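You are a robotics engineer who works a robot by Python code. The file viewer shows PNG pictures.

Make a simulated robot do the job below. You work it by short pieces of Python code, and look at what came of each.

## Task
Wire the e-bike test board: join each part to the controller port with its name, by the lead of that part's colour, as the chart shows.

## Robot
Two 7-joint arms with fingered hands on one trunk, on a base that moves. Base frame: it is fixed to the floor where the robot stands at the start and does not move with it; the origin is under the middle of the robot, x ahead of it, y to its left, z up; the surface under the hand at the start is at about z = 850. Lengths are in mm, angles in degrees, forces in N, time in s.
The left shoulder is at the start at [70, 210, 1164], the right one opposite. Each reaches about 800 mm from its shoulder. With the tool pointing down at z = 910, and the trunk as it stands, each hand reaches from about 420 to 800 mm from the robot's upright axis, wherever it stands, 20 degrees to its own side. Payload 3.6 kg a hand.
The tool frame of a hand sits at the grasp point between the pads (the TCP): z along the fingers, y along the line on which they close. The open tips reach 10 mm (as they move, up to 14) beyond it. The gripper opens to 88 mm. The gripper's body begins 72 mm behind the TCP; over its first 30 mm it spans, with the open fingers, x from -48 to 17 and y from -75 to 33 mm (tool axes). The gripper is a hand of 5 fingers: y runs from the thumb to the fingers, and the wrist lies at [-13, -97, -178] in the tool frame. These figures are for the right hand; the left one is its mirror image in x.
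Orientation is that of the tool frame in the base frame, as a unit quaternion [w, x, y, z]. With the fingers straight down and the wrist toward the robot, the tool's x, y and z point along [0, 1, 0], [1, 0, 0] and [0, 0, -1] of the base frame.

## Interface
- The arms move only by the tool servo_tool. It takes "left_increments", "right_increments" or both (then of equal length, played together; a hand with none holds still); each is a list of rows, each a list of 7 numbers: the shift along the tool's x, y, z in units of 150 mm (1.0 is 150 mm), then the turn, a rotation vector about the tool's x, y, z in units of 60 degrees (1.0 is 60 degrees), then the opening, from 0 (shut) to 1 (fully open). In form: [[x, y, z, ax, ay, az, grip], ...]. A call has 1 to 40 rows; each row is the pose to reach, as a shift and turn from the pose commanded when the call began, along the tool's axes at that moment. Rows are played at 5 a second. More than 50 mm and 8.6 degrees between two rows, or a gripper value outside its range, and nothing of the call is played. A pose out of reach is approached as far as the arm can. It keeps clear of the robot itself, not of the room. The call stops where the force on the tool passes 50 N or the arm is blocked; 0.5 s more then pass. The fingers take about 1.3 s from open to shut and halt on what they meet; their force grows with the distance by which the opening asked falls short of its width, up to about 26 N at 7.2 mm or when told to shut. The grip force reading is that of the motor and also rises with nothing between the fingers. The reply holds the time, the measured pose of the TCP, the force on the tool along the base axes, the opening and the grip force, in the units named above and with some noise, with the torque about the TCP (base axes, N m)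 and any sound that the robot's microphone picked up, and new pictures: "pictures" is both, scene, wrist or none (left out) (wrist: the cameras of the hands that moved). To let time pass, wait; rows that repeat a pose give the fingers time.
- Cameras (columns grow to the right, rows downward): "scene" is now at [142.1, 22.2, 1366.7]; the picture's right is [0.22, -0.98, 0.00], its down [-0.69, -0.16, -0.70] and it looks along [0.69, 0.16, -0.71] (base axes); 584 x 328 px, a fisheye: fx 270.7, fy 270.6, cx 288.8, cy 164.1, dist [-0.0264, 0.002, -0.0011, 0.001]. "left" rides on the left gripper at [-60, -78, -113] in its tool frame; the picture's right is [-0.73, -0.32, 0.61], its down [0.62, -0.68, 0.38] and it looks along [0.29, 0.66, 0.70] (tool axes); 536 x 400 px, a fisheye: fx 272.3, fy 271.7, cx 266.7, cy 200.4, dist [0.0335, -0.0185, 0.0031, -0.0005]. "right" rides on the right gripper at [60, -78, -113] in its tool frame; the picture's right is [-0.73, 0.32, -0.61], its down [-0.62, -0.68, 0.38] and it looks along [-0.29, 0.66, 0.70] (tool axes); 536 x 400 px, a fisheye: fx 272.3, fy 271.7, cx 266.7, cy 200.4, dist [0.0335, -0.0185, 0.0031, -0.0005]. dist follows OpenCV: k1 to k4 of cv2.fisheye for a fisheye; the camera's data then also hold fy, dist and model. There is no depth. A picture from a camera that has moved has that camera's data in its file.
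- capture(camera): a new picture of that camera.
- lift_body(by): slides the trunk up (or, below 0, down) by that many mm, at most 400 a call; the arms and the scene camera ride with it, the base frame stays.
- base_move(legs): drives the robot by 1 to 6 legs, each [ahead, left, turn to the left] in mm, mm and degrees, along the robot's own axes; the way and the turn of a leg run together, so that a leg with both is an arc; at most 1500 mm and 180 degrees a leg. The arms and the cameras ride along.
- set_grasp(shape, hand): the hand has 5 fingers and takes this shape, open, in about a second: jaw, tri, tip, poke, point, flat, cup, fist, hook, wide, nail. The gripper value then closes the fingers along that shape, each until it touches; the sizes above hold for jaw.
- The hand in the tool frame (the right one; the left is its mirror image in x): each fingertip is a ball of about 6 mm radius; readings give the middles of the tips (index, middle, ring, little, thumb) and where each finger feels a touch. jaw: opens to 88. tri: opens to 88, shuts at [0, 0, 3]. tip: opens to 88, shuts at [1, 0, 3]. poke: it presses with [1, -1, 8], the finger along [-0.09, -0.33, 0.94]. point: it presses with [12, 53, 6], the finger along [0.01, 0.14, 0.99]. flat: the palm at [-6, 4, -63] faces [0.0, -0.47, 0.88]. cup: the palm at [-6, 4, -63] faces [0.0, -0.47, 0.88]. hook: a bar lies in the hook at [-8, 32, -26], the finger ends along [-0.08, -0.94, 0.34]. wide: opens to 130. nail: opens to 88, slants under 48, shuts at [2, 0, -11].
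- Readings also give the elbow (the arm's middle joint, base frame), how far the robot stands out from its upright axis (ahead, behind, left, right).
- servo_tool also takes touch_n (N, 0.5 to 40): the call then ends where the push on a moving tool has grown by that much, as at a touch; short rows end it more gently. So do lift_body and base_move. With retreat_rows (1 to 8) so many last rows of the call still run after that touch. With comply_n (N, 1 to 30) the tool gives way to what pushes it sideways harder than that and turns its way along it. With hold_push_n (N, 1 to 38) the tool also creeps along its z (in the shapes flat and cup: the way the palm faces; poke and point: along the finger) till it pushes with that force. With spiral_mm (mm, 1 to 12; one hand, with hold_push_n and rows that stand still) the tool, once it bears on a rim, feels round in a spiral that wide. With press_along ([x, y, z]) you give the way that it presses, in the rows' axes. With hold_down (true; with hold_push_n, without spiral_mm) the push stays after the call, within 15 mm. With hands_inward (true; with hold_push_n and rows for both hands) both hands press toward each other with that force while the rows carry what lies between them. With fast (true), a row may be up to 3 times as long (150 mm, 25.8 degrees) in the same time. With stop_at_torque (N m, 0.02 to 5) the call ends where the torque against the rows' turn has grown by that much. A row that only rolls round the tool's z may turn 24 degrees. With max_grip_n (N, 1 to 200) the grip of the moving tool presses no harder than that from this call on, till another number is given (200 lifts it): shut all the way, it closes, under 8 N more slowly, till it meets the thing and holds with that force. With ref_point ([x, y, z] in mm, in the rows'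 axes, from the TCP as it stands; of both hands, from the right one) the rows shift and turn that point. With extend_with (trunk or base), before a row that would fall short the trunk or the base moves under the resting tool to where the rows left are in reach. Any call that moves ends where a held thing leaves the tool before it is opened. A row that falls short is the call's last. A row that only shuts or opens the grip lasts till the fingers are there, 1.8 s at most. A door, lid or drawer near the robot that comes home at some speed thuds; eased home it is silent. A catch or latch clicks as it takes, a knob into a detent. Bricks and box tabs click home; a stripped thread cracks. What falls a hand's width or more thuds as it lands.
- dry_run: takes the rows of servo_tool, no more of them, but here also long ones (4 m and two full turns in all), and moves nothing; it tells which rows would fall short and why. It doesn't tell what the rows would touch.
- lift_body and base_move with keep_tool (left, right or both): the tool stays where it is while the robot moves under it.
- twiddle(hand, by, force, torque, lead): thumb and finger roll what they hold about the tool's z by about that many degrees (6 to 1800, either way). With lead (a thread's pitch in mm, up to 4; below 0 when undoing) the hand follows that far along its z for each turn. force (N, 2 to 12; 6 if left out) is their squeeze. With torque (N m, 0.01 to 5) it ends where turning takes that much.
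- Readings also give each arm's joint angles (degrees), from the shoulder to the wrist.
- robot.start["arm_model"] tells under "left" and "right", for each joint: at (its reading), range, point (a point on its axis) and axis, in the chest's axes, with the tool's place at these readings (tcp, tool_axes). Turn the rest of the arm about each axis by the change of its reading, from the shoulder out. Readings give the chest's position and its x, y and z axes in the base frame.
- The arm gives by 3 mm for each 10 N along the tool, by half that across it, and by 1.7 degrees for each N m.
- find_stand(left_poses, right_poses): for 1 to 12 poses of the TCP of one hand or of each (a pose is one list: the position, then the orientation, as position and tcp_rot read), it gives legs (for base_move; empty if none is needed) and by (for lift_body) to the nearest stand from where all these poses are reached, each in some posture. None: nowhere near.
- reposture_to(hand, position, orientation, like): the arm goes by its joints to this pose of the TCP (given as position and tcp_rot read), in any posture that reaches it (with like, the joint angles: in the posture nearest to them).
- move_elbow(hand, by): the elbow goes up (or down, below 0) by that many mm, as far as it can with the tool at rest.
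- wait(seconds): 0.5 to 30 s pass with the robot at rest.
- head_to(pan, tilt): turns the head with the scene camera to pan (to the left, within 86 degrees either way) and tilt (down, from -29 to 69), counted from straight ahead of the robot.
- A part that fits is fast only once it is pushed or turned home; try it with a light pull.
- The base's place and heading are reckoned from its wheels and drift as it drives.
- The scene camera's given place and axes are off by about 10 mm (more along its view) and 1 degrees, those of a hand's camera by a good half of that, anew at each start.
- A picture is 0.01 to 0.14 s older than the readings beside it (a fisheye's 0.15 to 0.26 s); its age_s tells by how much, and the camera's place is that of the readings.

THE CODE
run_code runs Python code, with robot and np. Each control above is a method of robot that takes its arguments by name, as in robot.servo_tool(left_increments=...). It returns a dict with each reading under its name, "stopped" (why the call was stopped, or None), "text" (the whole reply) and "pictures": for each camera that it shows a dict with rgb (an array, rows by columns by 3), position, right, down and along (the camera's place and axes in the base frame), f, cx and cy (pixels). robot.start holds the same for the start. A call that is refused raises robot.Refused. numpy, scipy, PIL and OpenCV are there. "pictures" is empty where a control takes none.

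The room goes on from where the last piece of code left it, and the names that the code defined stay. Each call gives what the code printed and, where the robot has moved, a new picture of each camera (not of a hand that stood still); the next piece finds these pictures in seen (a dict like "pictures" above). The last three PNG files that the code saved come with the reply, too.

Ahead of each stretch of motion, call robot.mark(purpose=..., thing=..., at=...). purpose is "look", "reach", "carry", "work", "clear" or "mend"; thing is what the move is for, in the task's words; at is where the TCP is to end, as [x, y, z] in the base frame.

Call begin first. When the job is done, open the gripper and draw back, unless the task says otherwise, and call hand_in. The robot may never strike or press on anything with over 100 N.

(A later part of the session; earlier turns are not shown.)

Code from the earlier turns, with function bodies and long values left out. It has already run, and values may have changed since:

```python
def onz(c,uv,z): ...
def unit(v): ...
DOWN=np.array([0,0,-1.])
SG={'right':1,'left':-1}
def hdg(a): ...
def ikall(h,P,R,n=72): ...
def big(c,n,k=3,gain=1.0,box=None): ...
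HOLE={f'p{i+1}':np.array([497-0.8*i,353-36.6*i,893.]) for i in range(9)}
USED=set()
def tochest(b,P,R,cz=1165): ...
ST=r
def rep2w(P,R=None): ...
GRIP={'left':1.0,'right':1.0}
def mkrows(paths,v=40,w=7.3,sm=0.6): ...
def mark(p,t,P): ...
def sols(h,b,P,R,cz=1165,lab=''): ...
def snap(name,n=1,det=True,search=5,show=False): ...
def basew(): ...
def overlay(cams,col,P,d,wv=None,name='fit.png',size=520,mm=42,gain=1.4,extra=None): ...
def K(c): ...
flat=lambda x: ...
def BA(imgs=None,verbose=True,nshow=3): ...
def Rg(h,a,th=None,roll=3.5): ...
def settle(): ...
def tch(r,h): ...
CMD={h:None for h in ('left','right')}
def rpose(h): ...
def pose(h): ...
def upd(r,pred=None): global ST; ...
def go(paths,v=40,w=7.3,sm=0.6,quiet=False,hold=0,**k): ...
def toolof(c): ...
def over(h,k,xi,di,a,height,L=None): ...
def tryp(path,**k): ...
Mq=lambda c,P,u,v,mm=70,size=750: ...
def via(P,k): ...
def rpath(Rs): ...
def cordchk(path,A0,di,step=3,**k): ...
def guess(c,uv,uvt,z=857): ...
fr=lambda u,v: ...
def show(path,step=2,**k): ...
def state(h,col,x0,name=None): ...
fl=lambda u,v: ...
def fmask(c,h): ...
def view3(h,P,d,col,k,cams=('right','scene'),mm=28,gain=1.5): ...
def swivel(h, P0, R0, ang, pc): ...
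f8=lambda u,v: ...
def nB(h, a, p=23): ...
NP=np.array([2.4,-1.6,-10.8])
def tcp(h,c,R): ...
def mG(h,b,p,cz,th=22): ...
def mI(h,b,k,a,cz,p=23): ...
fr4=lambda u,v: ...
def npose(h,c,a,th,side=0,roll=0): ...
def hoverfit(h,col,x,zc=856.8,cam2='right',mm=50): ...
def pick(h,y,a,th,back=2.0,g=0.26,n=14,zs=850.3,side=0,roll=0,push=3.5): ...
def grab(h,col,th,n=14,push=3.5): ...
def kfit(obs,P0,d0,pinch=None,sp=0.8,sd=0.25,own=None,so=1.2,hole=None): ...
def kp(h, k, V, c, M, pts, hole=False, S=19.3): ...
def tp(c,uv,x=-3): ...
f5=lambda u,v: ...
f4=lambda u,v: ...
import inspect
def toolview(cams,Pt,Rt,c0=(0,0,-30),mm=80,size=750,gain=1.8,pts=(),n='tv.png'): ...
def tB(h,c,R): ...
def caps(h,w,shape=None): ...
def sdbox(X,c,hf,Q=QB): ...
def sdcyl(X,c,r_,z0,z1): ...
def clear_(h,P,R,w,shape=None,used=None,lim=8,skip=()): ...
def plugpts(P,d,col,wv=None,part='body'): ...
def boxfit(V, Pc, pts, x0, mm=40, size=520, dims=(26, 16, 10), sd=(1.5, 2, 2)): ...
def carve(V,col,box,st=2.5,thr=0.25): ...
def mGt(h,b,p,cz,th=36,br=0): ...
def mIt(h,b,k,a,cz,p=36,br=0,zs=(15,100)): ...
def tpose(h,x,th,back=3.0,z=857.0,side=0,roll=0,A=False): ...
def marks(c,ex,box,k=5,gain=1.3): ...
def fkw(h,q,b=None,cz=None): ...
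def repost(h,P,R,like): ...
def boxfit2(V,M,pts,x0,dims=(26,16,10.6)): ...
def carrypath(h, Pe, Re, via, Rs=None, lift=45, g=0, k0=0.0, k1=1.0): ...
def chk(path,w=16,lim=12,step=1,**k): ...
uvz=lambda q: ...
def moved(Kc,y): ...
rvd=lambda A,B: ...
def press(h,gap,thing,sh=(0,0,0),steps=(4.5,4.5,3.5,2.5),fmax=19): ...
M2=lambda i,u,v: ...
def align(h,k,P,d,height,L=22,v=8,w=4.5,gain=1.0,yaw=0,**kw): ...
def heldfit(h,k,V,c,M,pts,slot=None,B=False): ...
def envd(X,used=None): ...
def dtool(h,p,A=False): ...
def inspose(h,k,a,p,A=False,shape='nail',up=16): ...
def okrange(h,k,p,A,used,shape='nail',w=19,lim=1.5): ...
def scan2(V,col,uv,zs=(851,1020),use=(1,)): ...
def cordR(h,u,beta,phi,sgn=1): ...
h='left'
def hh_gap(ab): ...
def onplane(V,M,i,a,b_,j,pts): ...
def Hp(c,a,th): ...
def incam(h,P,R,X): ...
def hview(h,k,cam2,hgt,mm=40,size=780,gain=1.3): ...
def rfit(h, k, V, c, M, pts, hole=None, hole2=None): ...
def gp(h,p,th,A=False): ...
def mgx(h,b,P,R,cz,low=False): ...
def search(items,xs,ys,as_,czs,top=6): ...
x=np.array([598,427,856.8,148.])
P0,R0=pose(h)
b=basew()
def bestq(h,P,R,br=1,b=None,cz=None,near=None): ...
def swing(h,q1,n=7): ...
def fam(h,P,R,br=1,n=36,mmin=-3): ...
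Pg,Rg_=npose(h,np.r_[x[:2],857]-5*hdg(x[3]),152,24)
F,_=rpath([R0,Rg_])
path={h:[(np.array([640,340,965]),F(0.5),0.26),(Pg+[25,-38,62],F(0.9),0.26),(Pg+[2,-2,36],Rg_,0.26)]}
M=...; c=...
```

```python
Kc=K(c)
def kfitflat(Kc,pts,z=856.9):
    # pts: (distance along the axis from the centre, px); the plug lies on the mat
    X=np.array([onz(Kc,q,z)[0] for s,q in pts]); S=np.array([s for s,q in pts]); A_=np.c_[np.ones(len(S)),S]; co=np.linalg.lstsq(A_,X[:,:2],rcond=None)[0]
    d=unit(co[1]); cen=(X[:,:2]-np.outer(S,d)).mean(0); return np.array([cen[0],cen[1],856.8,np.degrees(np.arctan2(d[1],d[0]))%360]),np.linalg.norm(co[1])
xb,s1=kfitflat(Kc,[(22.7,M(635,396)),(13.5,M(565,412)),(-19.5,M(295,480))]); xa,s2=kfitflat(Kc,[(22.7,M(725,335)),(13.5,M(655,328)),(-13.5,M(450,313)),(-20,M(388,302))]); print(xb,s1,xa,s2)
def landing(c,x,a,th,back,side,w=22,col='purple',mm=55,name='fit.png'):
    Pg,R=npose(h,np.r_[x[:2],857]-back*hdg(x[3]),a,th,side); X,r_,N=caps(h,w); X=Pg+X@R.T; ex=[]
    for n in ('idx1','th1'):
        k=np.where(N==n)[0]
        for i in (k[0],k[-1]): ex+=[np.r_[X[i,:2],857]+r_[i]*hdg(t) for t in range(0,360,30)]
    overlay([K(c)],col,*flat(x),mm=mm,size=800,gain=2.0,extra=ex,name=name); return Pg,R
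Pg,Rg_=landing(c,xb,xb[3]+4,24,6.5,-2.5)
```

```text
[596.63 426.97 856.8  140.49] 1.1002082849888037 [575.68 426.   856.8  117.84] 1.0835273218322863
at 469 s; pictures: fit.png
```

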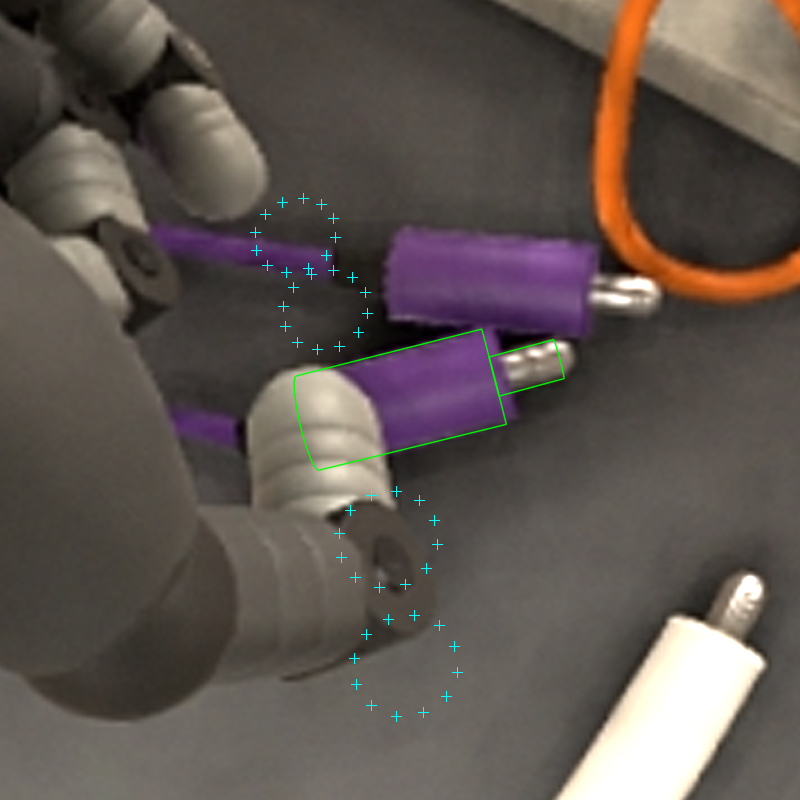

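```python
P0,R0=pose(h); R_=Rg(h,150,22,0)
tipi=np.r_[xb[:2],0]-9*hdg(xb[3])+14.2*hdg(xb[3]+90); print(tipi)
est=np.array([0,33.5,1.0]); Pw=np.r_[tipi[:2],857+20]-R_@est; print(Pw,P0)
mark('reach','purple lead, first plug',Pw-[0,0,19])
r=go({h:[(Pw,R_,0.62)]},v=12,hold=1); settle(); print(ST['left_fingertips'])
c=snap(h,2); Kc=K(c); BA(verbose=False); Pt,Rt=toolof(c); tips=[Pt+Rt@np.array(ST[h+'_fingertips'][i]) for i in (0,4)]; print(tips)
overlay([K(c)],'purple',*flat(xb),mm=60,size=800,gain=2.0,extra=[np.r_[e[:2],857]+6.2*hdg(a) for e in tips for a in range(0,360,30)]+tips)
```

```text
[594.54 410.28   0.  ]
[611.61 439.11 877.93] [601.36 420.87 881.9 ]
t 471.0 stopped: None | base [173.1, 204.7, -36.3] chest z 1321.8
  >> left joints allow a turn about the tool's z of [10.0, -150.0]
  left [611.64 438.92 877.41] F [1.0, 0.0, -0.6] w 54.8 gf 0.1 q [-19  77 -22  83 -60  73  80]
[[0.3, 34.9, -7.2], [8.5, -3.0, -39.8], [20.4, -5.9, -46.7], [29.8, -5.4, -52.0], [0.2, -34.0, -7.8]]
[array([595.22, 408.5 , 885.52]), array([629.68, 468.17, 886.08])]
at 472 s; pictures: scene, left, fit.png
```

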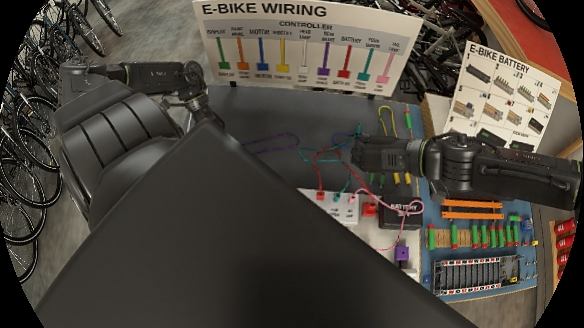

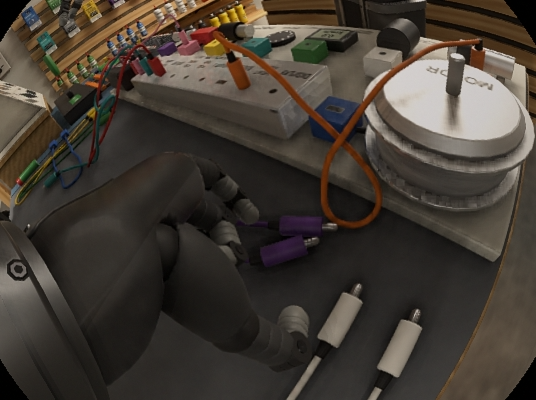

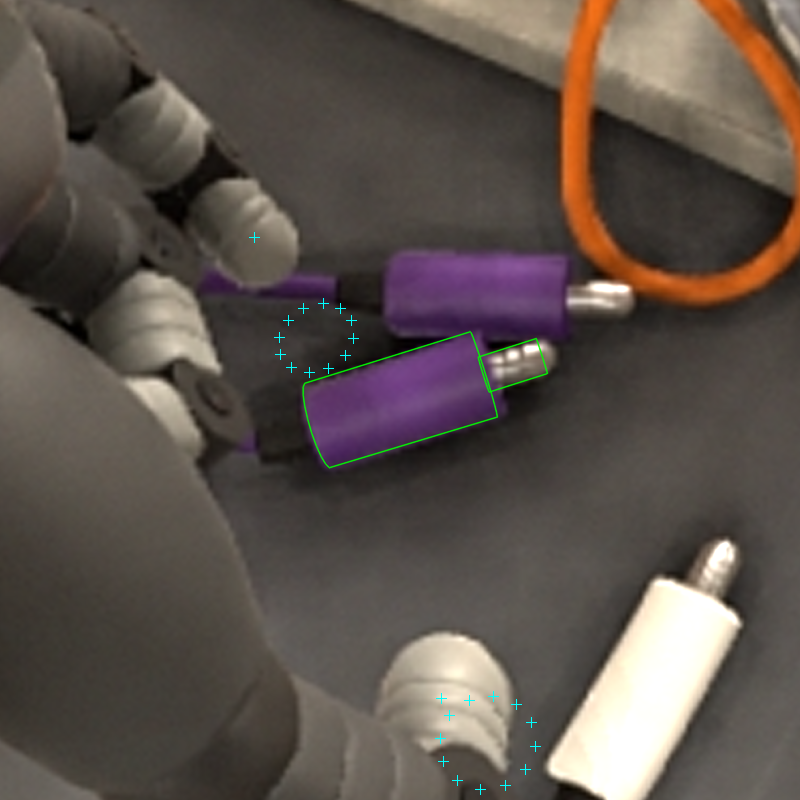

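```python
P0,R0=pose(h); dP=P0-Pt; ti=np.r_[tips[0][:2],0]+1.5*hdg(150)-0.3*R0[:,1]+np.r_[dP[:2],0]
Pd=np.r_[ti[:2],858.8]-R0@[0,31.6,-8.2]; print(Pd,dP)
r=go({h:[(Pd+[0,0,12],R0,0.55),(Pd,R0,0.55)]},v=6,sm=0.3,touch_n=2.5,quiet=True); print(pose(h)[0],r[h+'_force'],r.get(h+'_touch'))
P1,_=pose(h)
r=go({h:[(P1+[0,0,-0.7],R0,0.45),(P1+[0,0,-1.4],R0,0.35),(P1+[0,0,-2],R0,0.26)]},v=0.8,hold=1,quiet=True); settle(); tch(ST,h); print(ST[h+'_force'])
c=snap(h,2); Kc=K(c); BA(verbose=False); Pt,Rt=toolof(c); Pc_=Pt+Rt@(NP*[SG[h],1,1]); print(Pc_)
overlay([Kc],None,Pc_,DOWN,mm=50,size=800,gain=2.0,extra=[Pc_]); M=lambda u,v:Mq(Kc,Pc_,u,v,50,800)
```

```text
[608.88 436.72 851.25] [ 1.7  -1.72 -1.86]
[608.59 436.83 851.68] [-0.1, 0.8, 0.0] None
   w 22.3 gf 0.0 tips [-2.1, 18.0, -10.2] [-1.6, -18.0, -11.9] touch None
[-0.3, -0.7, 0.0]
[609.7  439.17 862.12]
at 476 s; pictures: scene, left, fit.png
```

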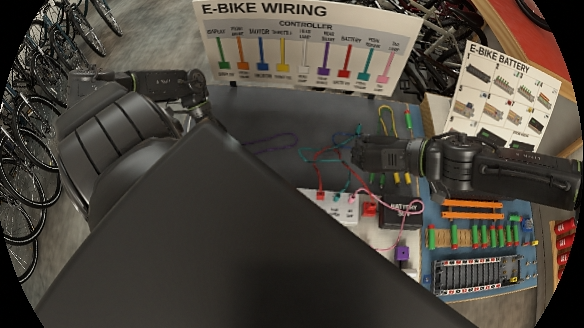

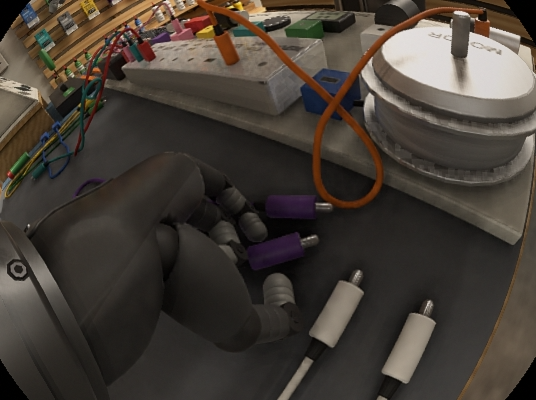

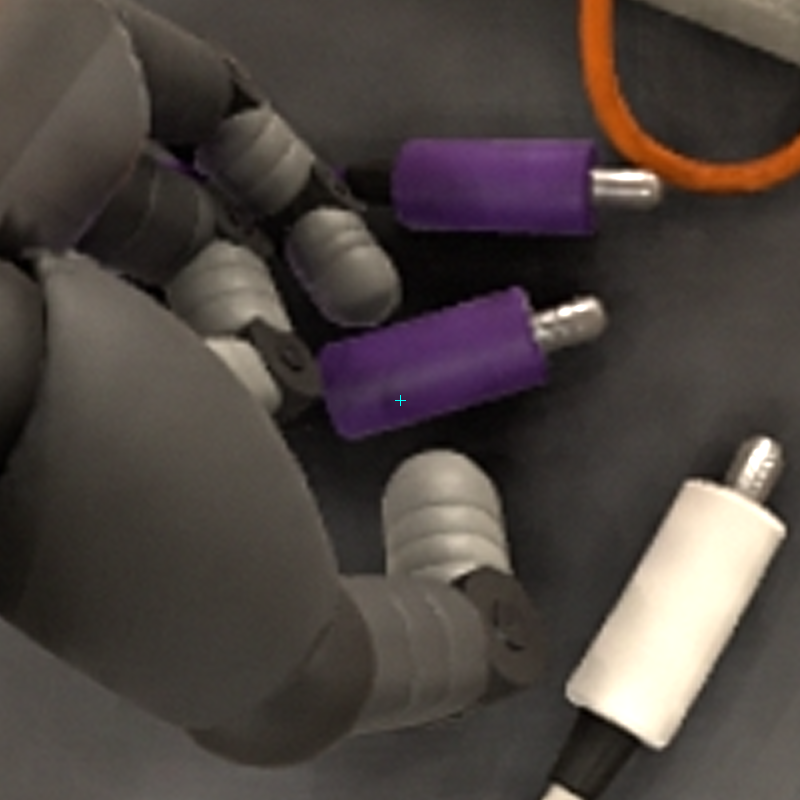

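```python
BL=28.0; TIPL=9.8
xb,s1=kfitflat(Kc,[(24,M(606,313)),(14.2,M(535,335)),(-14.2,M(335,392))]); print(xb,s1)
dP=pose(h)[0]-Pt; y=xb+np.r_[0.7*dP[:2],0,0]; print(y,dP)
Pg,Rg_=npose(h,np.r_[y[:2],854.3]-4.5*hdg(y[3]),148,24,-1.0); print(Pg,pose(h)[0])
r=go({h:[(Pg+[0,0,4.5],Rg_,0.26),(Pg,Rg_,0.26)]},v=4,sm=0.3,touch_n=2.5,quiet=True); print('pinch z %.1f'%(pose(h)[0]+Rg_@(NP*[SG[h],1,1]))[2],r[h+'_force'],r.get(h+'_touch'))
xi,di=grab(h,'purple',24)
```

```text
[602.49 436.8  856.8  139.39] 0.9700166975936617
[603.68 435.84 856.8  139.39] [ 1.7  -1.38 -1.26]
[604.91 433.57 843.46] [609.02 437.32 849.95]
t 477.8 stopped: stopped in row 4 (left hand): the force on the tool changed by as much as was asked; the commanded pose now lies on the row's line, as far along as the tool got | base [173.1, 204.7, -36.3] chest z 1318.7
  >> left_touch [[1.4, 14.6, -5.8], None, None, None, [1.9, -20.2, -4.6]]
  >> left joints allow a turn about the tool's z of [10.0, -60.0]
  >> stopped in row 4 (left hand) the force on the tool changed by as much as was asked; the commanded pose now lies on the row's line, as far along as the tool got
  left [606.07 433.22 846.7 ] F [1.2, -0.7, 0.5] w 23.1 gf 0.0 q [ -7  72 -34  77 -64  75  79]
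pinch z 857.5 [1.2, -0.7, 0.5] [[1.4, 14.6, -5.8], None, None, None, [1.9, -20.2, -4.6]]
   w 7.4 gf 13.8 tips [-3.2, 7.2, -10.9] [-2.5, -12.1, -12.2] touch [[-2.2, 4.5, -10.9], None, None, None, [-2.3, -10.7, -9.4]]
   F [0.6, 1.1, 4.5] None [605.36 434.22 845.2 ] t 480.2
  xi [-5.27 -2.11 -8.73 22.56 -5.37] out 1.7 along 3.3 w 7.4 touch [[-2.2, 3.5, -11.2], [-2.0, -9.9, -10.0]]
at 481 s; pictures: scene, left, fit.png
```

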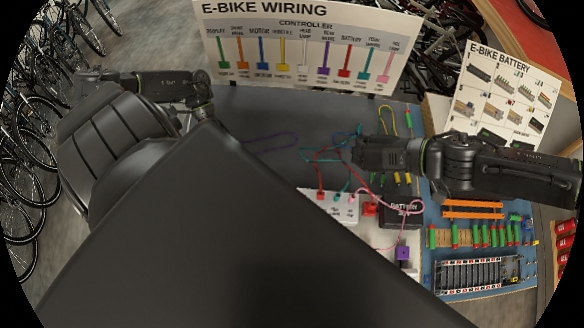

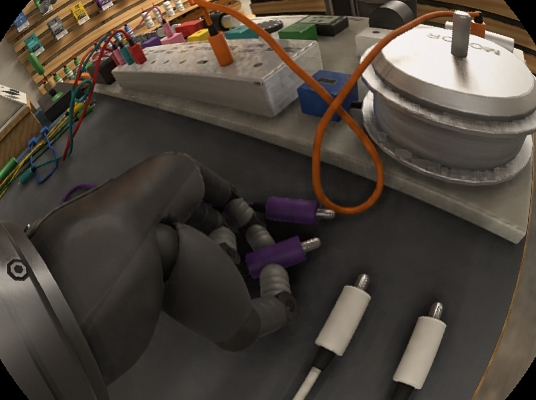

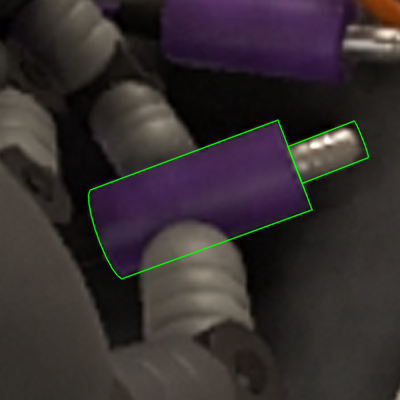

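```python
src=inspect.getsource(rfit).replace("S={'e':22.7,'p':18.2,'f':13.5,'r':-13.5,'t':-16.7}","S={'e':23.6,'p':18.8,'f':13.9,'r':-13.9,'t':-17.2}").replace('22.5*d','23.5*d'); exec(src)
Pe,Re=over(h,'p6',xi,di,-82,14); print(Pe,clear_(h,Pe-[0,0,24],Re,19,lim=12))
path,a_=carrypath(h,Pe,Re,[(630,385,935),(615,290,975),(545,205,975),(497,170,955)],lift=35,k1=0.85); print(a_)
chk({h:path},v=28,w=6,step=2); tryp({h:path+[(Pe-[0,0,30],Re,0)]},v=28,w=6)
rows,ab=mkrows({h:path},v=28,w=6); ab['right']=[pose('right')]*len(ab['left']); print(hh_gap(ab)); print(incam('right',*pose('right'),HOLE['p6']+[0,0,20]))
```

```text
[491.25 160.56 936.28] [(9.2, 'ctrl', 'th1')]
98.57008742040209
[606 434 860] m 17 chart 82 []
[614 416 900] m 18 chart 85 []
[627 385 932] m 3 chart 88 []
[624 344 952] m 11 chart 105 []
[616 302 969] m 28 chart 121 []
[594 265 975] m 33 chart 147 []
[565 229 975] m 3 chart 177 []
[531 195 969] m 25 chart 206 []
[497 167 948] m 29 chart 236 []
[491 161 936] m 30 chart 241 []
20 rows every row is in reach
24 rows every row is in reach
[331, 326, 315, 302, 291, 280, 269, 256, 241, 228, 213, 197, 181, 166, 152, 139, 126, 115, 106, 99, 99, 101, 102]
(array([[182., 109.]]), array([273.]))
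at 481 s; pictures: scene
```

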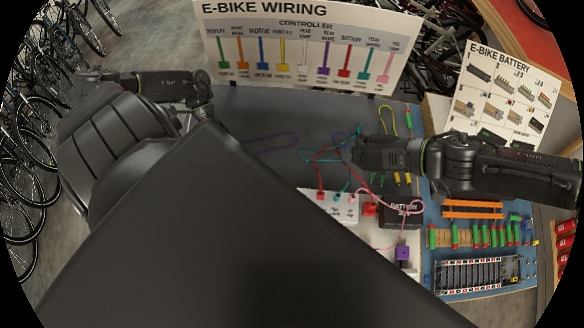

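```python
mark('carry','purple plug to the REAR BRAKE port',Pe-[0,0,24])
r=go({h:path},v=28,w=6); settle(); tch(ST,h)
V,c,M=hview(h,'p6','right',26,mm=38)
```

```text
t 485.9 stopped: None | base [173.1, 204.7, -36.3] chest z 1320.8
  >> left_touch [[-2.1, 3.5, -9.4], None, None, None, [-2.9, -8.6, -11.8]]
  >> left joints allow a turn about the tool's z of [90.0, -230.0]
  left [491.04 160.31 936.32] F [0.5, 1.1, 0.2] w 4.8 gf 6.2 q [ -7  69 -48 114 -28  37 -20]
   w 5.3 gf 6.3 tips [-2.9, 6.7, -9.9] [-1.7, -12.4, -10.8] touch [[-3.3, 3.6, -11.0], None, None, None, [-1.2, -9.0, -11.2]]
[488.02 161.04 935.61] [490.92 160.14 936.34] ['p4'] 1
at 487 s; pictures: scene, left, fit.png
```

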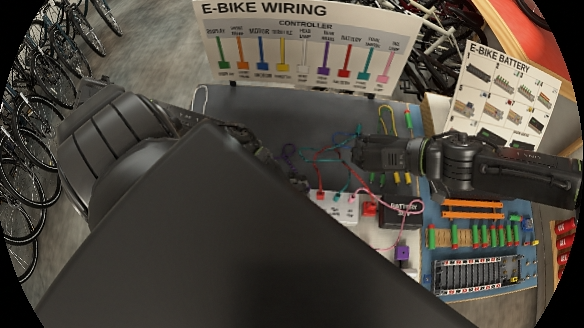

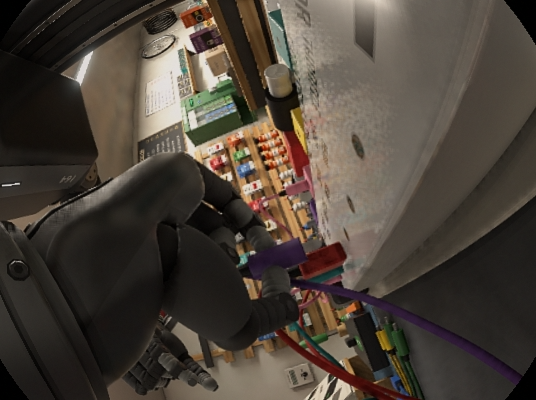

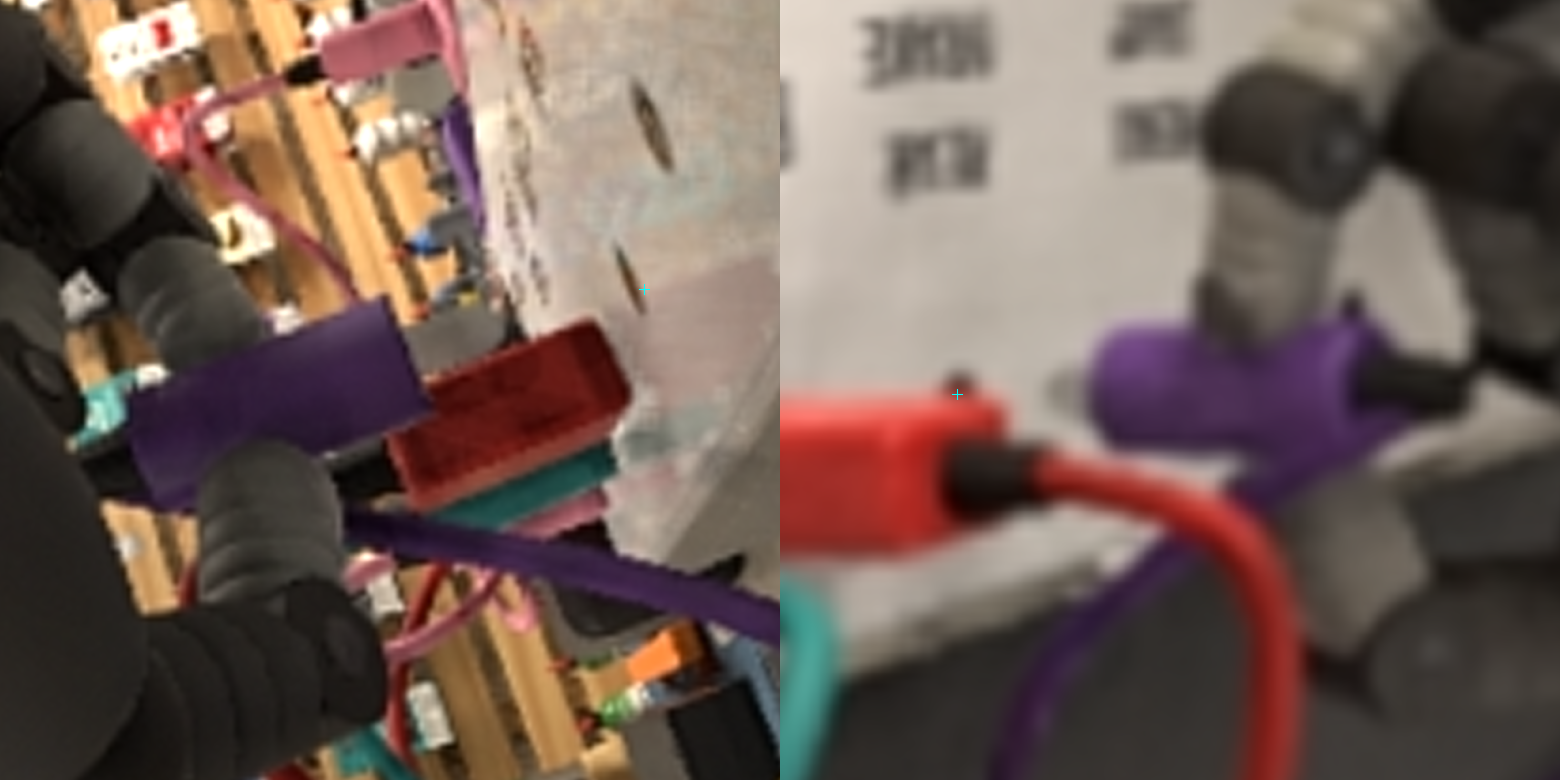

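```python
P,d=rfit(h,'p6',V,c,M,[(0,'f',407,355),(0,'r',140,456),(1,'f',1120,386),(1,'r',1343,385),(1,'a',1460,382)],hole=(631,280),hole2=(958,388))
Pt,Rt=toolof(c); pcw=Pt+Rt@np.mean([ST[h+'_fingertips'][0],ST[h+'_fingertips'][4]],0)
overlay(V,'purple',P,d,mm=26,size=600,gain=1.8)
```

```text
centre [-1.01 -1.16 35.67] dir [ 0.01  0.05 -1.  ] tip [-0.83 -0.06 12.2 ] res 2.1 cam [ 1.24 -1.67 -1.19] pitch 20 side -6 along 3.7
at 487 s; pictures: fit.png
```

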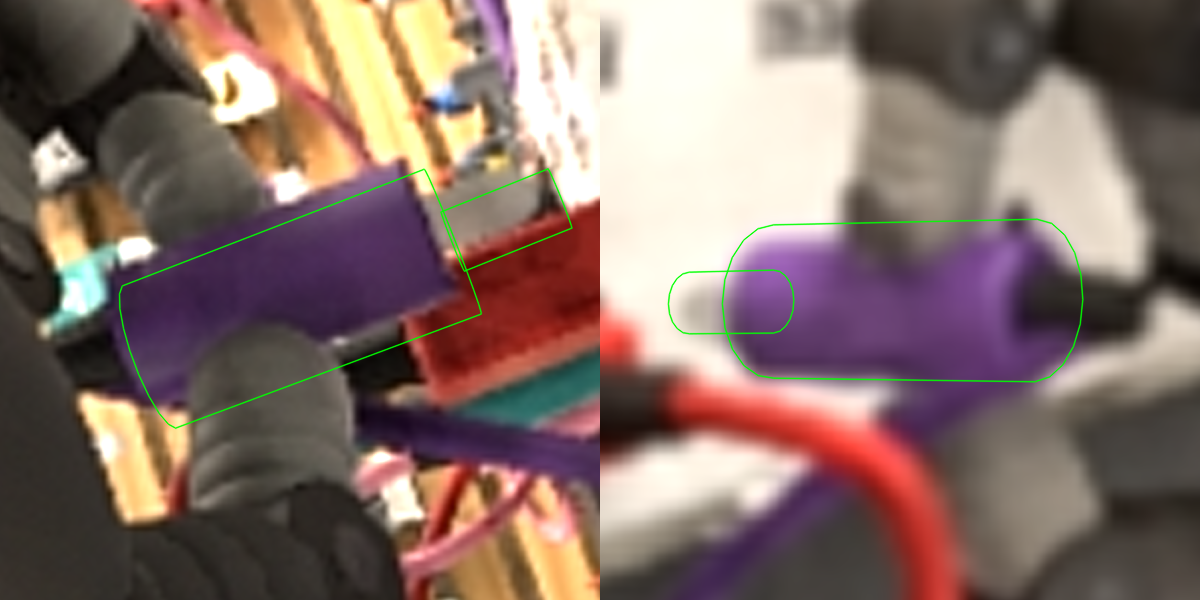

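```python
P,d=align(h,'p6',P,d,3,L=23.5); settle(); tch(ST,h)
V,c,M=hview(h,'p6','right',16,mm=26,gain=1.6)
```

```text
None F [-0.4, 0.1, -0.3] gf 6.0
   w 5.3 gf 6.3 tips [-2.9, 6.7, -9.9] [-1.7, -12.4, -10.8] touch [[-2.6, 3.8, -10.4], None, None, None, [-2.2, -9.3, -10.8]]
[491.08 160.84 925.58] [491.93 161.07 925.99] [] 1
at 488 s; pictures: scene, left, fit.png
```

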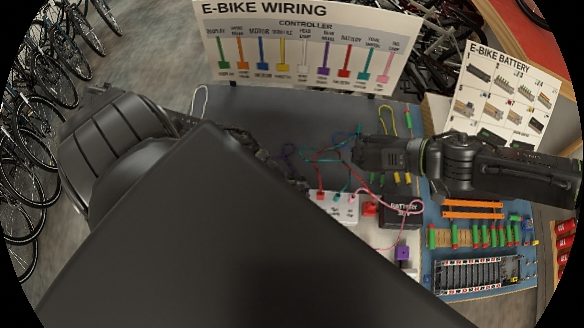

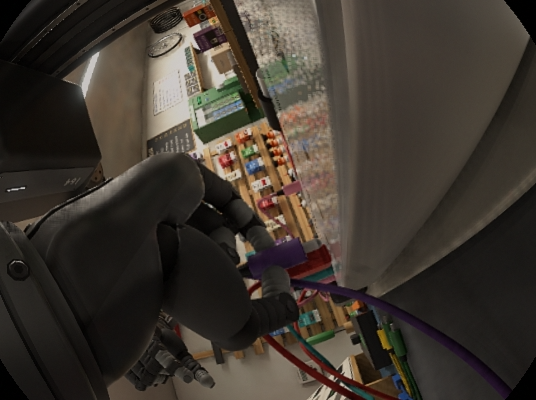

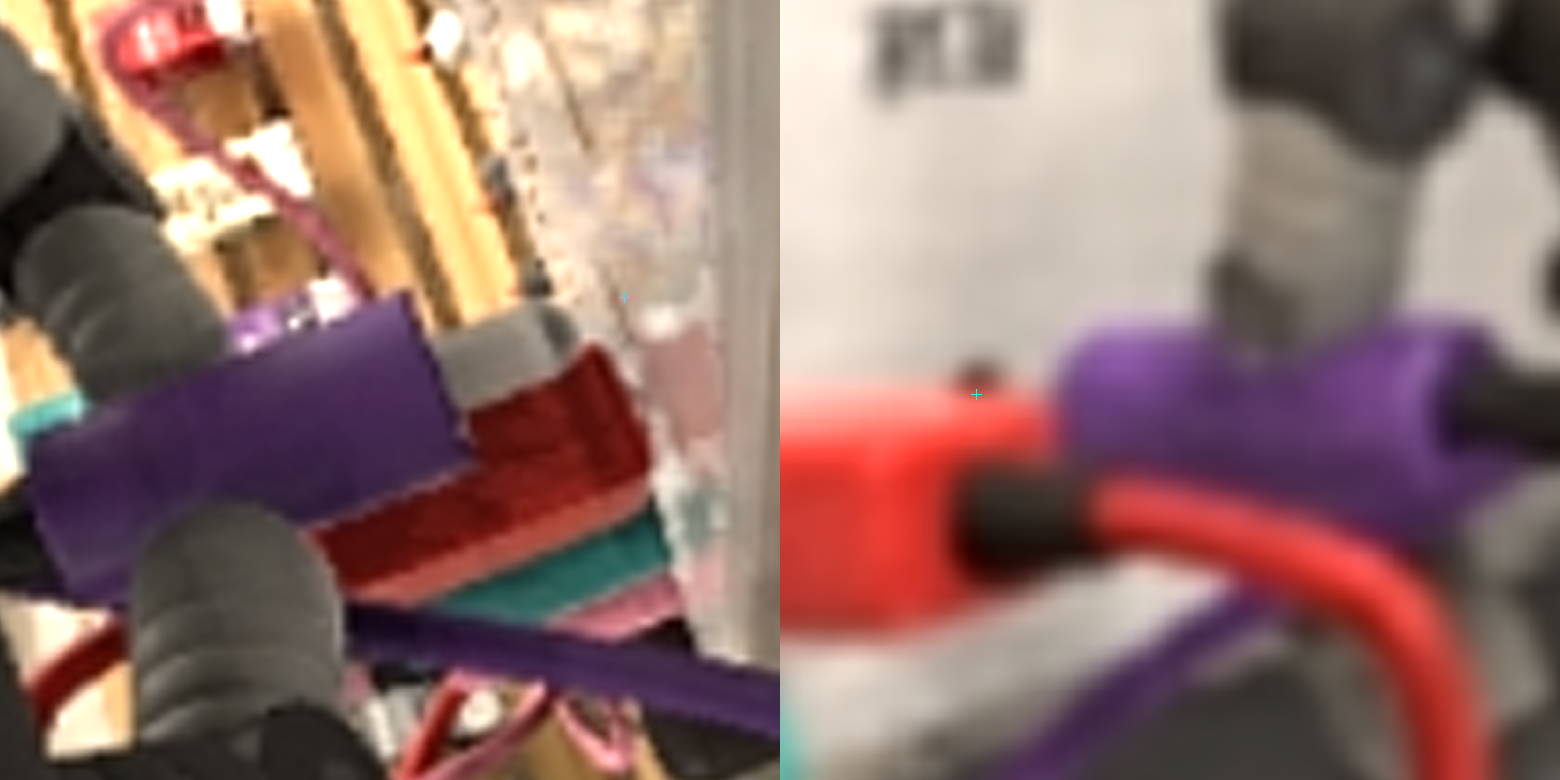

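```python
P,d=rfit(h,'p6',V,c,M,[(0,'e',580,333),(0,'f',443,376),(0,'r',48,528),(1,'f',1095,405),(1,'r',1450,410)],hole=(620,308),hole2=(977,389))
```

```text
centre [ 0.53 -0.46 25.67] dir [-0.02 -0.07 -1.  ] tip [ 0.07 -2.21  2.24] res 1.5 cam [-0.3  -0.44 -0.61] pitch 24 side -4 along 3.7
at 488 s; pictures: none, as the robot has not moved
```

```python
sn=press(h,2.5,'purple plug into the REAR BRAKE port',sh=(-0.5,0.7,0))
V,c,M=view3(h,HOLE['p6']+[0,0,14],DOWN,'purple','p6',cams=('right',),mm=35)
```

```text
step 0 [491.8 161.5 919.2] F [ 0.3 -0.4  3.3] gf 13.8 w 5.3  
  step 1 [490.1 160.3 916.3] F [-0.8 -0.2  6.6] gf 13.8 w 4.7  
  step 2 [490.1 161.1 913.6] F [-1.3 -0.2 11.5] gf 14.0 w 4.6  
  step 3 [488.9 161.4 912.1] F [ 0.7 -0.8 14.1] gf 14.0 w 4.3  
   w 4.3 gf 14.2 tips [-2.9, 6.7, -9.9] [3.6, -11.7, -12.3] touch [[-3.1, 4.2, -9.5], None, None, None, [1.9, -6.5, -11.8]]
holes [0, 1]
at 494 s; pictures: scene, left, fit.png
```

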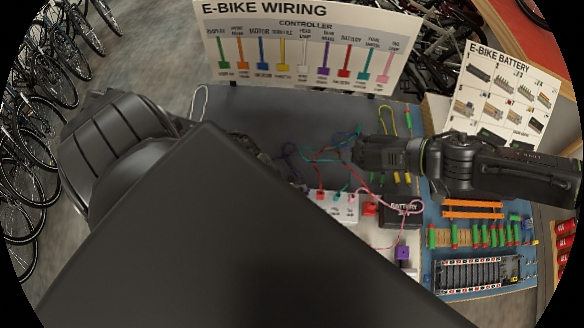

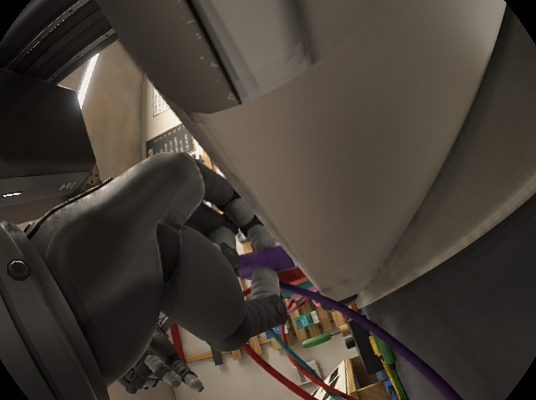

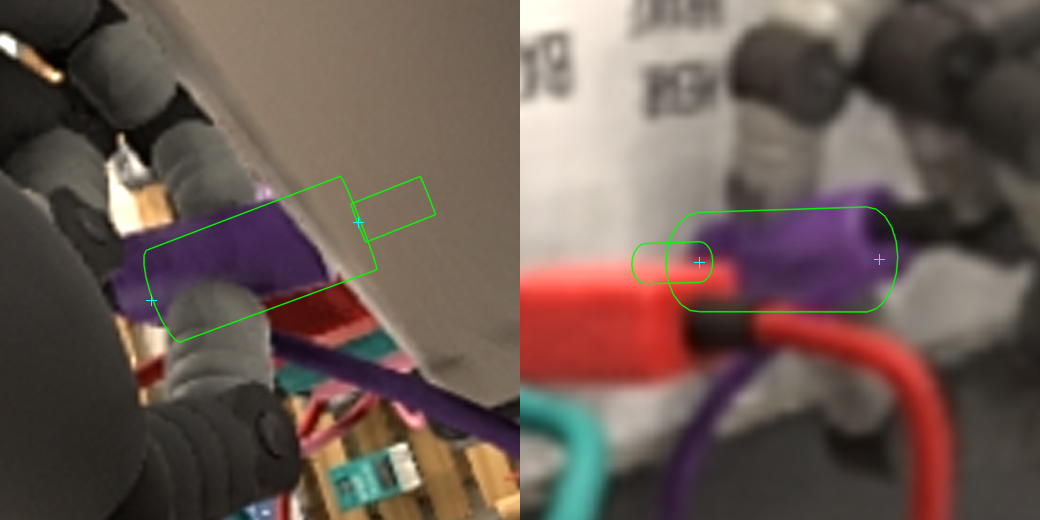

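```python
P0,R0=pose(h); print(P0,rep2w(*rpose(h))[0]); mark('work','purple plug into the REAR BRAKE port',P0+[3.5,0,0])
r=go({h:[(P0+[1.2,0.1,1.5],R0,0),(P0+[3.6,0.4,2.0],R0,0)]},v=1.5,sm=0.3,hold=1,quiet=True); print(r[h+'_force'],r['text'].count('snap'))
V,c,M=view3(h,HOLE['p6']+[0,0,14],DOWN,'purple','p6',cams=('right',),mm=30); print(ST[h+'_force'])
```

```text
[489.57 161.25 910.89] [488.94 161.44 912.  ]
[-3.2, -0.4, 10.9] 0
   w 4.8 gf 14.2 tips [-3.3, 8.1, -9.9] [1.8, -11.1, -11.8] touch [[-3.9, 4.4, -10.2], None, None, None, [0.7, -6.8, -11.7]]
holes [0, 2]
[-4.7, -0.6, 10.5]
at 496 s; pictures: scene, fit.png
```

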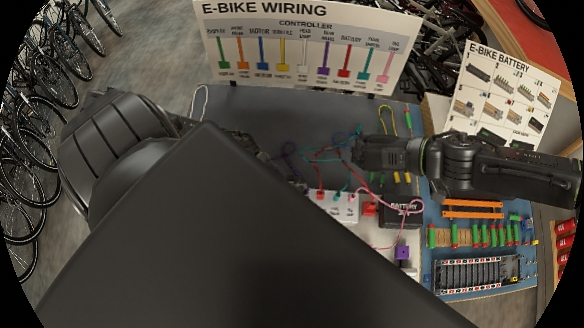

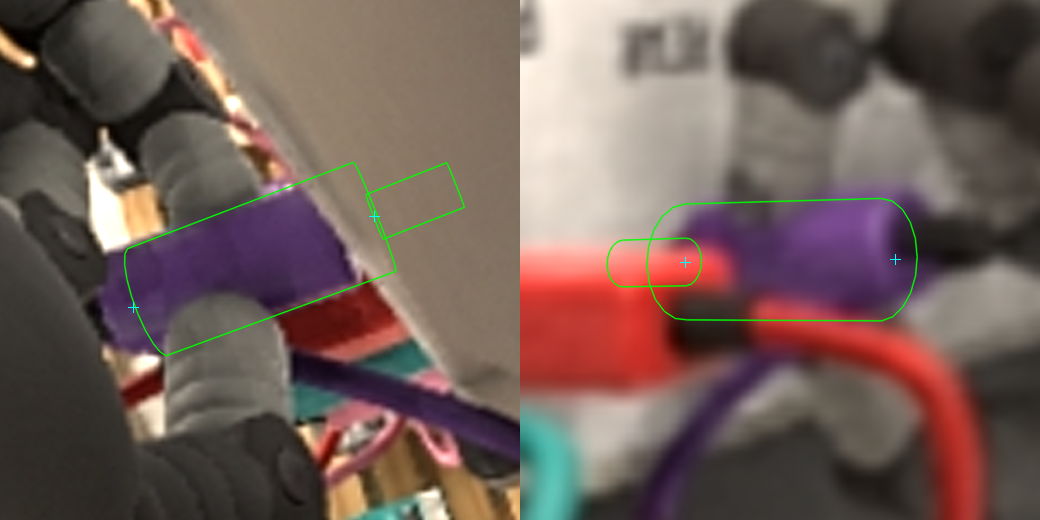

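```python
def push(h,steps,fmax=20,sh=(0,0,0)):
    for i,s in enumerate(steps):
        P0,R0=pose(h); F0=ST[h+'_force'][2]
        r=go({h:[(P0+np.array(sh,float)+[0,0,-s],R0,0)]},v=1.3,sm=0.3,hold=1,quiet=True,touch_n=max(2,fmax-F0)); F=np.array(r[h+'_force']); sn='snap' in r['text'] or 'click' in r['text']
        print('  push',np.round(rep2w(*rpose(h))[0],1),'F',F,'w',r[h+'_gripper_width'],'thumb',r[h+'_fingertips'][4],'SNAP' if sn else '',(r['stopped'] or '')[:20])
        if sn or r['stopped']: return sn
    return False
sn=push(h,(2.5,2.0),sh=(0.3,0,0))
V,c,M=view3(h,HOLE['p6']+[0,0,14],DOWN,'purple','p6',cams=('right',),mm=30); print(ST[h+'_force'])
```

```text
push [492.8 161.5 909.2] F [-2.8 -0.5  9.3] w 4.8 thumb [1.2, -10.6, -11.9] SNAP 
   w 4.8 gf 13.5 tips [-3.3, 8.1, -9.9] [1.2, -10.6, -11.9] touch [[-3.1, 4.6, -10.9], None, None, None, [1.0, -7.1, -12.0]]
holes [0, 2]
[-4.9, -0.5, 9.3]
at 497 s; pictures: scene, fit.png
```

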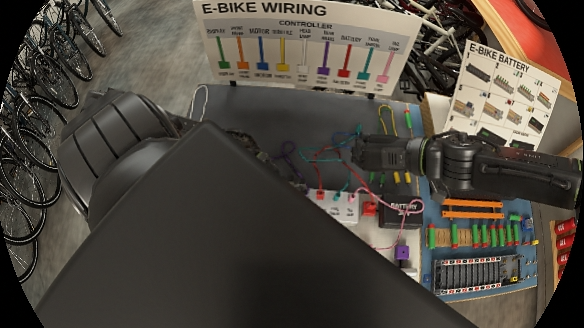

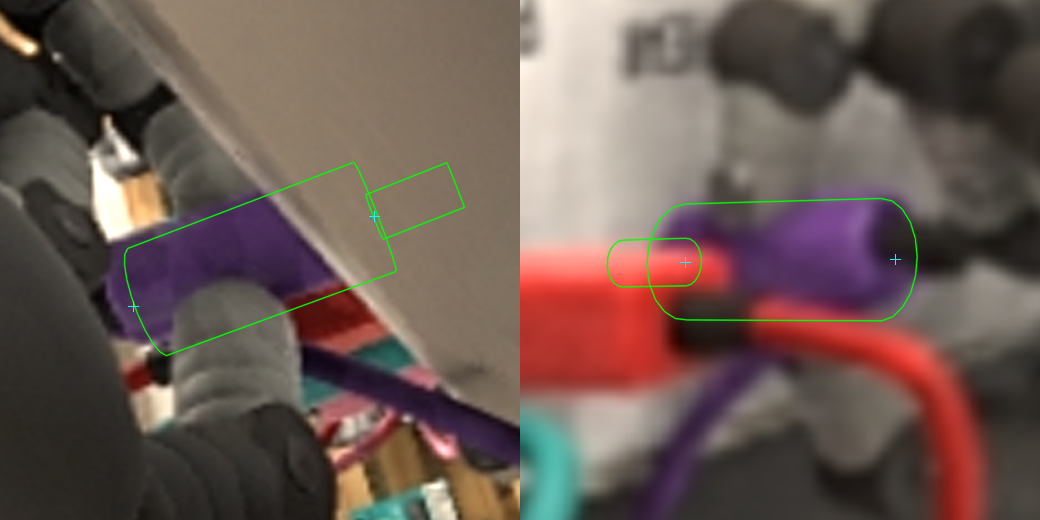

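```python
USED.add('p6')
x=np.array([613,517,856.8,186.]); Pg,Rg_=npose(h,np.r_[x[:2],857]-4*hdg(x[3]),186,24); print(clear_(h,Pg,Rg_,44,lim=15))
P0,R0=rep2w(*rpose(h)); Pa=P0+[-1,0,3]-R0[:,2]*24; F,a_=rpath([R0,Rg_]); print(a_)
mk=lambda Pa,R0,F:[(Pa,R0,0.27),(Pa+[8,8,45],R0,0.27),(np.array([565,260,995]),F(0.25),0.3),(np.array([625,380,985]),F(0.65),0.4),(Pg+[8,-25,75],F(0.95),0.5),(Pg+[0,0,38],Rg_,0.5)]
chk({h:mk(Pa,R0,F)},w=23,step=3,v=34); tryp({h:mk(Pa,R0,F)+[(Pg+[0,12,-3],Rg_,0.5)]},v=34)
```

```text
[(0.3, 'mat', 'th1')]
116.47642816525297
[492 169 913] m 37 chart 238 [(6.7, 'plug_p6', 'idx1'), (9.1, 'ctrl', 'th1')]
[503 199 965] m 28 chart 233 []
[552 248 989] m 27 chart 203 []
[586 302 992] m 31 chart 181 []
[614 357 987] m 31 chart 157 []
[624 420 962] m 28 chart 999 []
[622 487 920] m 23 chart 999 []
[615 516 884] m -3 chart 999 []
23 rows every row is in reach
24 rows every row is in reach
at 497 s; pictures: scene
```

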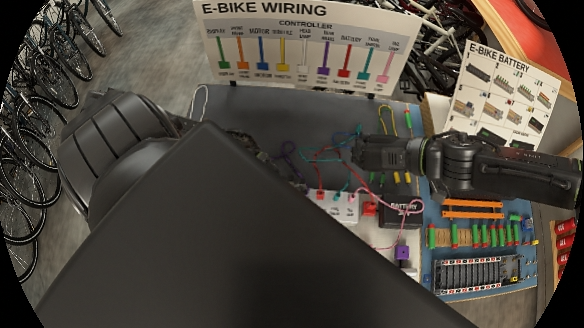

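```python
def release(h,g=0.27,back=24):
    P0,R0=rep2w(*rpose(h)); CMD[h]=rpose(h); F=np.array(ST[h+'_force']); d=np.r_[np.clip(F[:2]*0.2,-1.5,1.5)*(np.abs(F[:2])>2),max(0,F[2])*0.3]
    mark('clear','seated plug',P0-R0[:,2]*back)
    rows=[[*map(float,R0.T@d/150),0,0,0,GRIP[h]],[*map(float,R0.T@d/150),0,0,0,g]]
    r=upd(robot.servo_tool(**{h+'_increments':rows})); GRIP[h]=g; CMD[h]=rpose(h); tch(r,h); print('   F',r[h+'_force'],r['stopped']); return r
r=release(h,0.26,18)
P0,R0=pose(h); Pa=P0-R0[:,2]*18; F,a_=rpath([R0,Rg_]); pt=mk(Pa,R0,F); pt[1]=(Pa+[14,2,45],R0,0.27)
mark('reach','white lead, first plug',Pg)
r=go({h:pt},v=34); settle(); c=snap(h,2); o=snap('right',4); BA(verbose=False); Kc=K(c)
overlay([Kc],None,x[:3],DOWN,mm=70,size=900,gain=1.6); M=lambda u,v:Mq(Kc,x[:3],u,v,70,900); big(o,'r.png',k=2.2,gain=1.4)
```

```text
w 23.5 gf 0.0 tips [-1.9, 17.9, -9.8] [-1.8, -17.5, -11.7] touch [None, [8.2, 2.3, -20.0], None, None, None]
   F [0.4, 0.6, 0.1] None
t 503.8 stopped: None | base [173.1, 204.7, -36.3] chest z 1319.7
  >> left joints allow a turn about the tool's z of [20.0, -60.0]
  left [615.69 515.26 884.2 ] F [0.0, -0.4, 0.2] w 43.4 gf 0.0 q [-43  92 -29  73  -3  60  61]
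at 504 s; pictures: scene, left, fit.png, r.png
```

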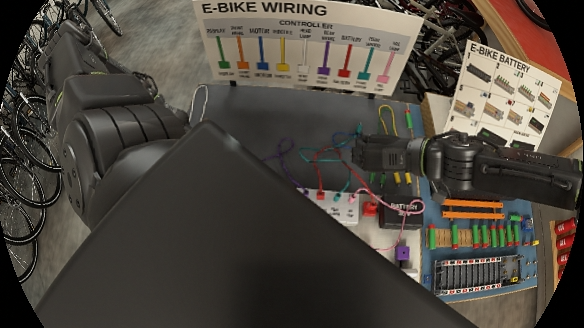

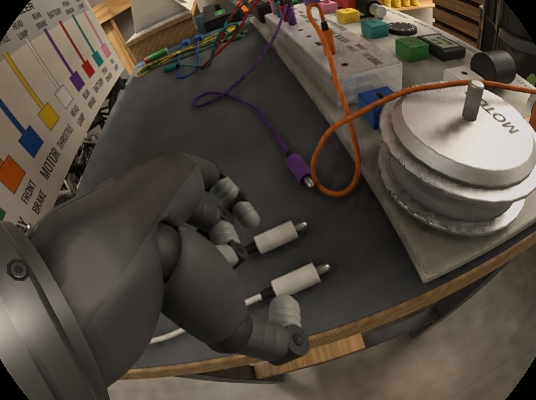

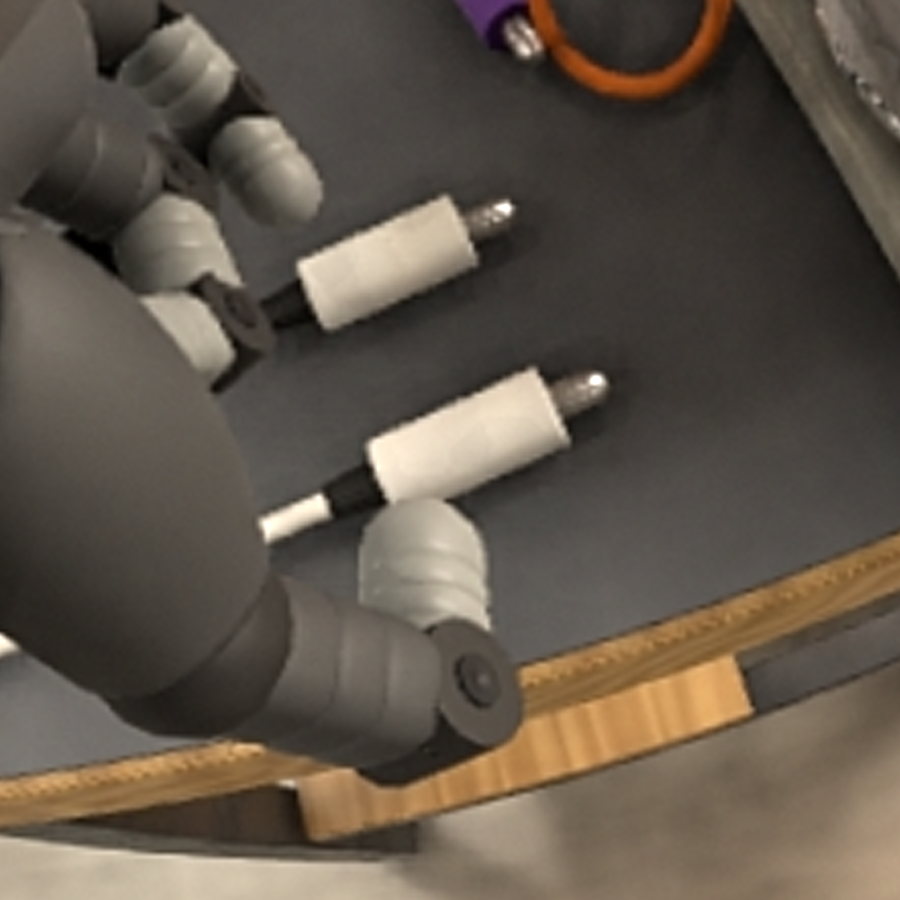

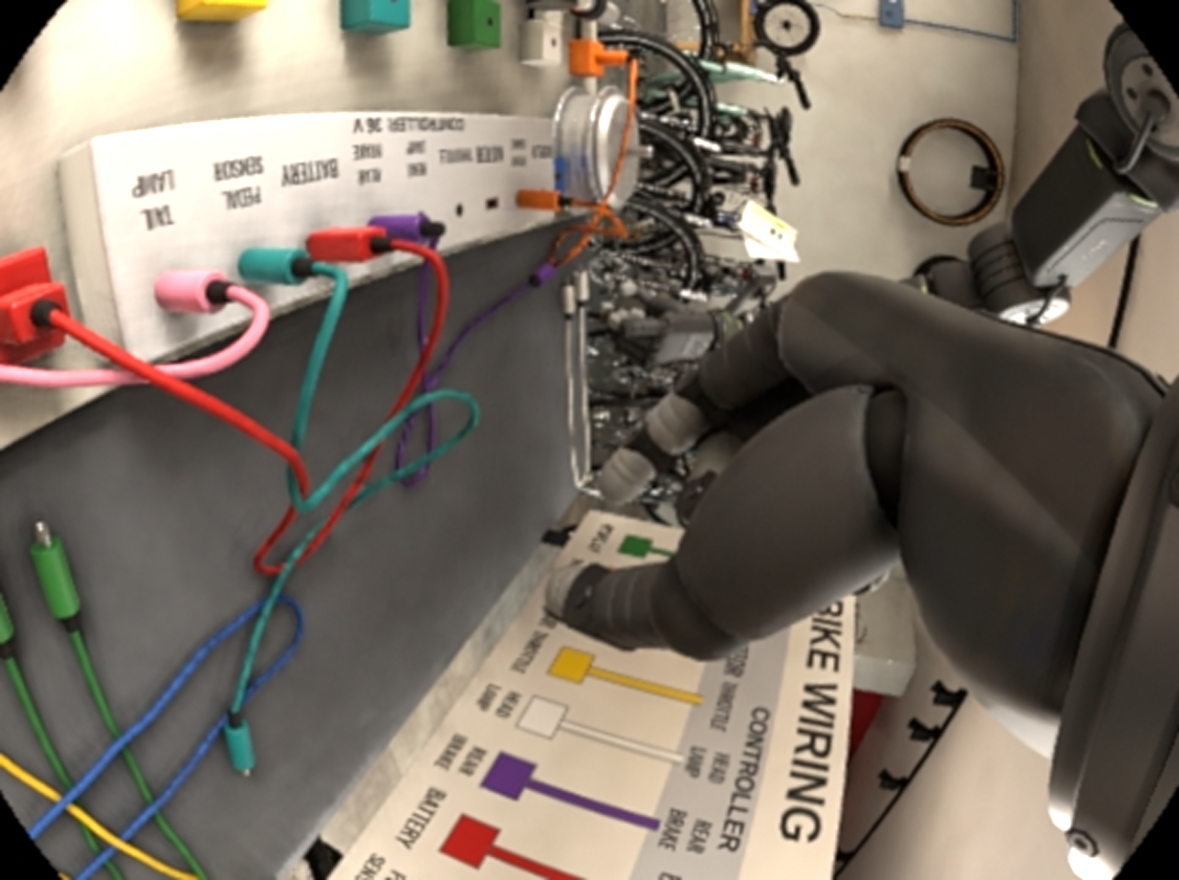

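```python
xb,s1=kfitflat(Kc,[(23.8,M(609,383)),(14,M(553,405)),(-14,M(378,475)),(-21,M(325,503))]); xa,s2=kfitflat(Kc,[(23.8,M(516,210)),(14,M(462,229)),(-14,M(313,296))]); print(xb,s1,xa,s2)
print(onz(Kc,np.array([M(530,668),M(890,540),M(200,745)]),850.3)); Pt,Rt=toolof(c); dP=pose(h)[0]-Pt; print(dP,ST['left_fingertips'])
```

```text
[610.96 516.86 856.8  183.77] 1.0459544232331743 [613.57 481.03 856.8  184.29] 0.9935733480530827
[[611.93 551.79 850.3 ]
 [556.09 553.65 850.3 ]
 [663.23 549.4  850.3 ]]
[ 0.93 -0.96 -2.24] [[-1.4, 28.1, -10.0], [7.5, -3.1, -38.7], [21.3, -5.5, -47.1], [30.9, -6.2, -52.2], [-0.5, -29.4, -11.1]]
at 504 s; pictures: none, as the robot has not moved
```

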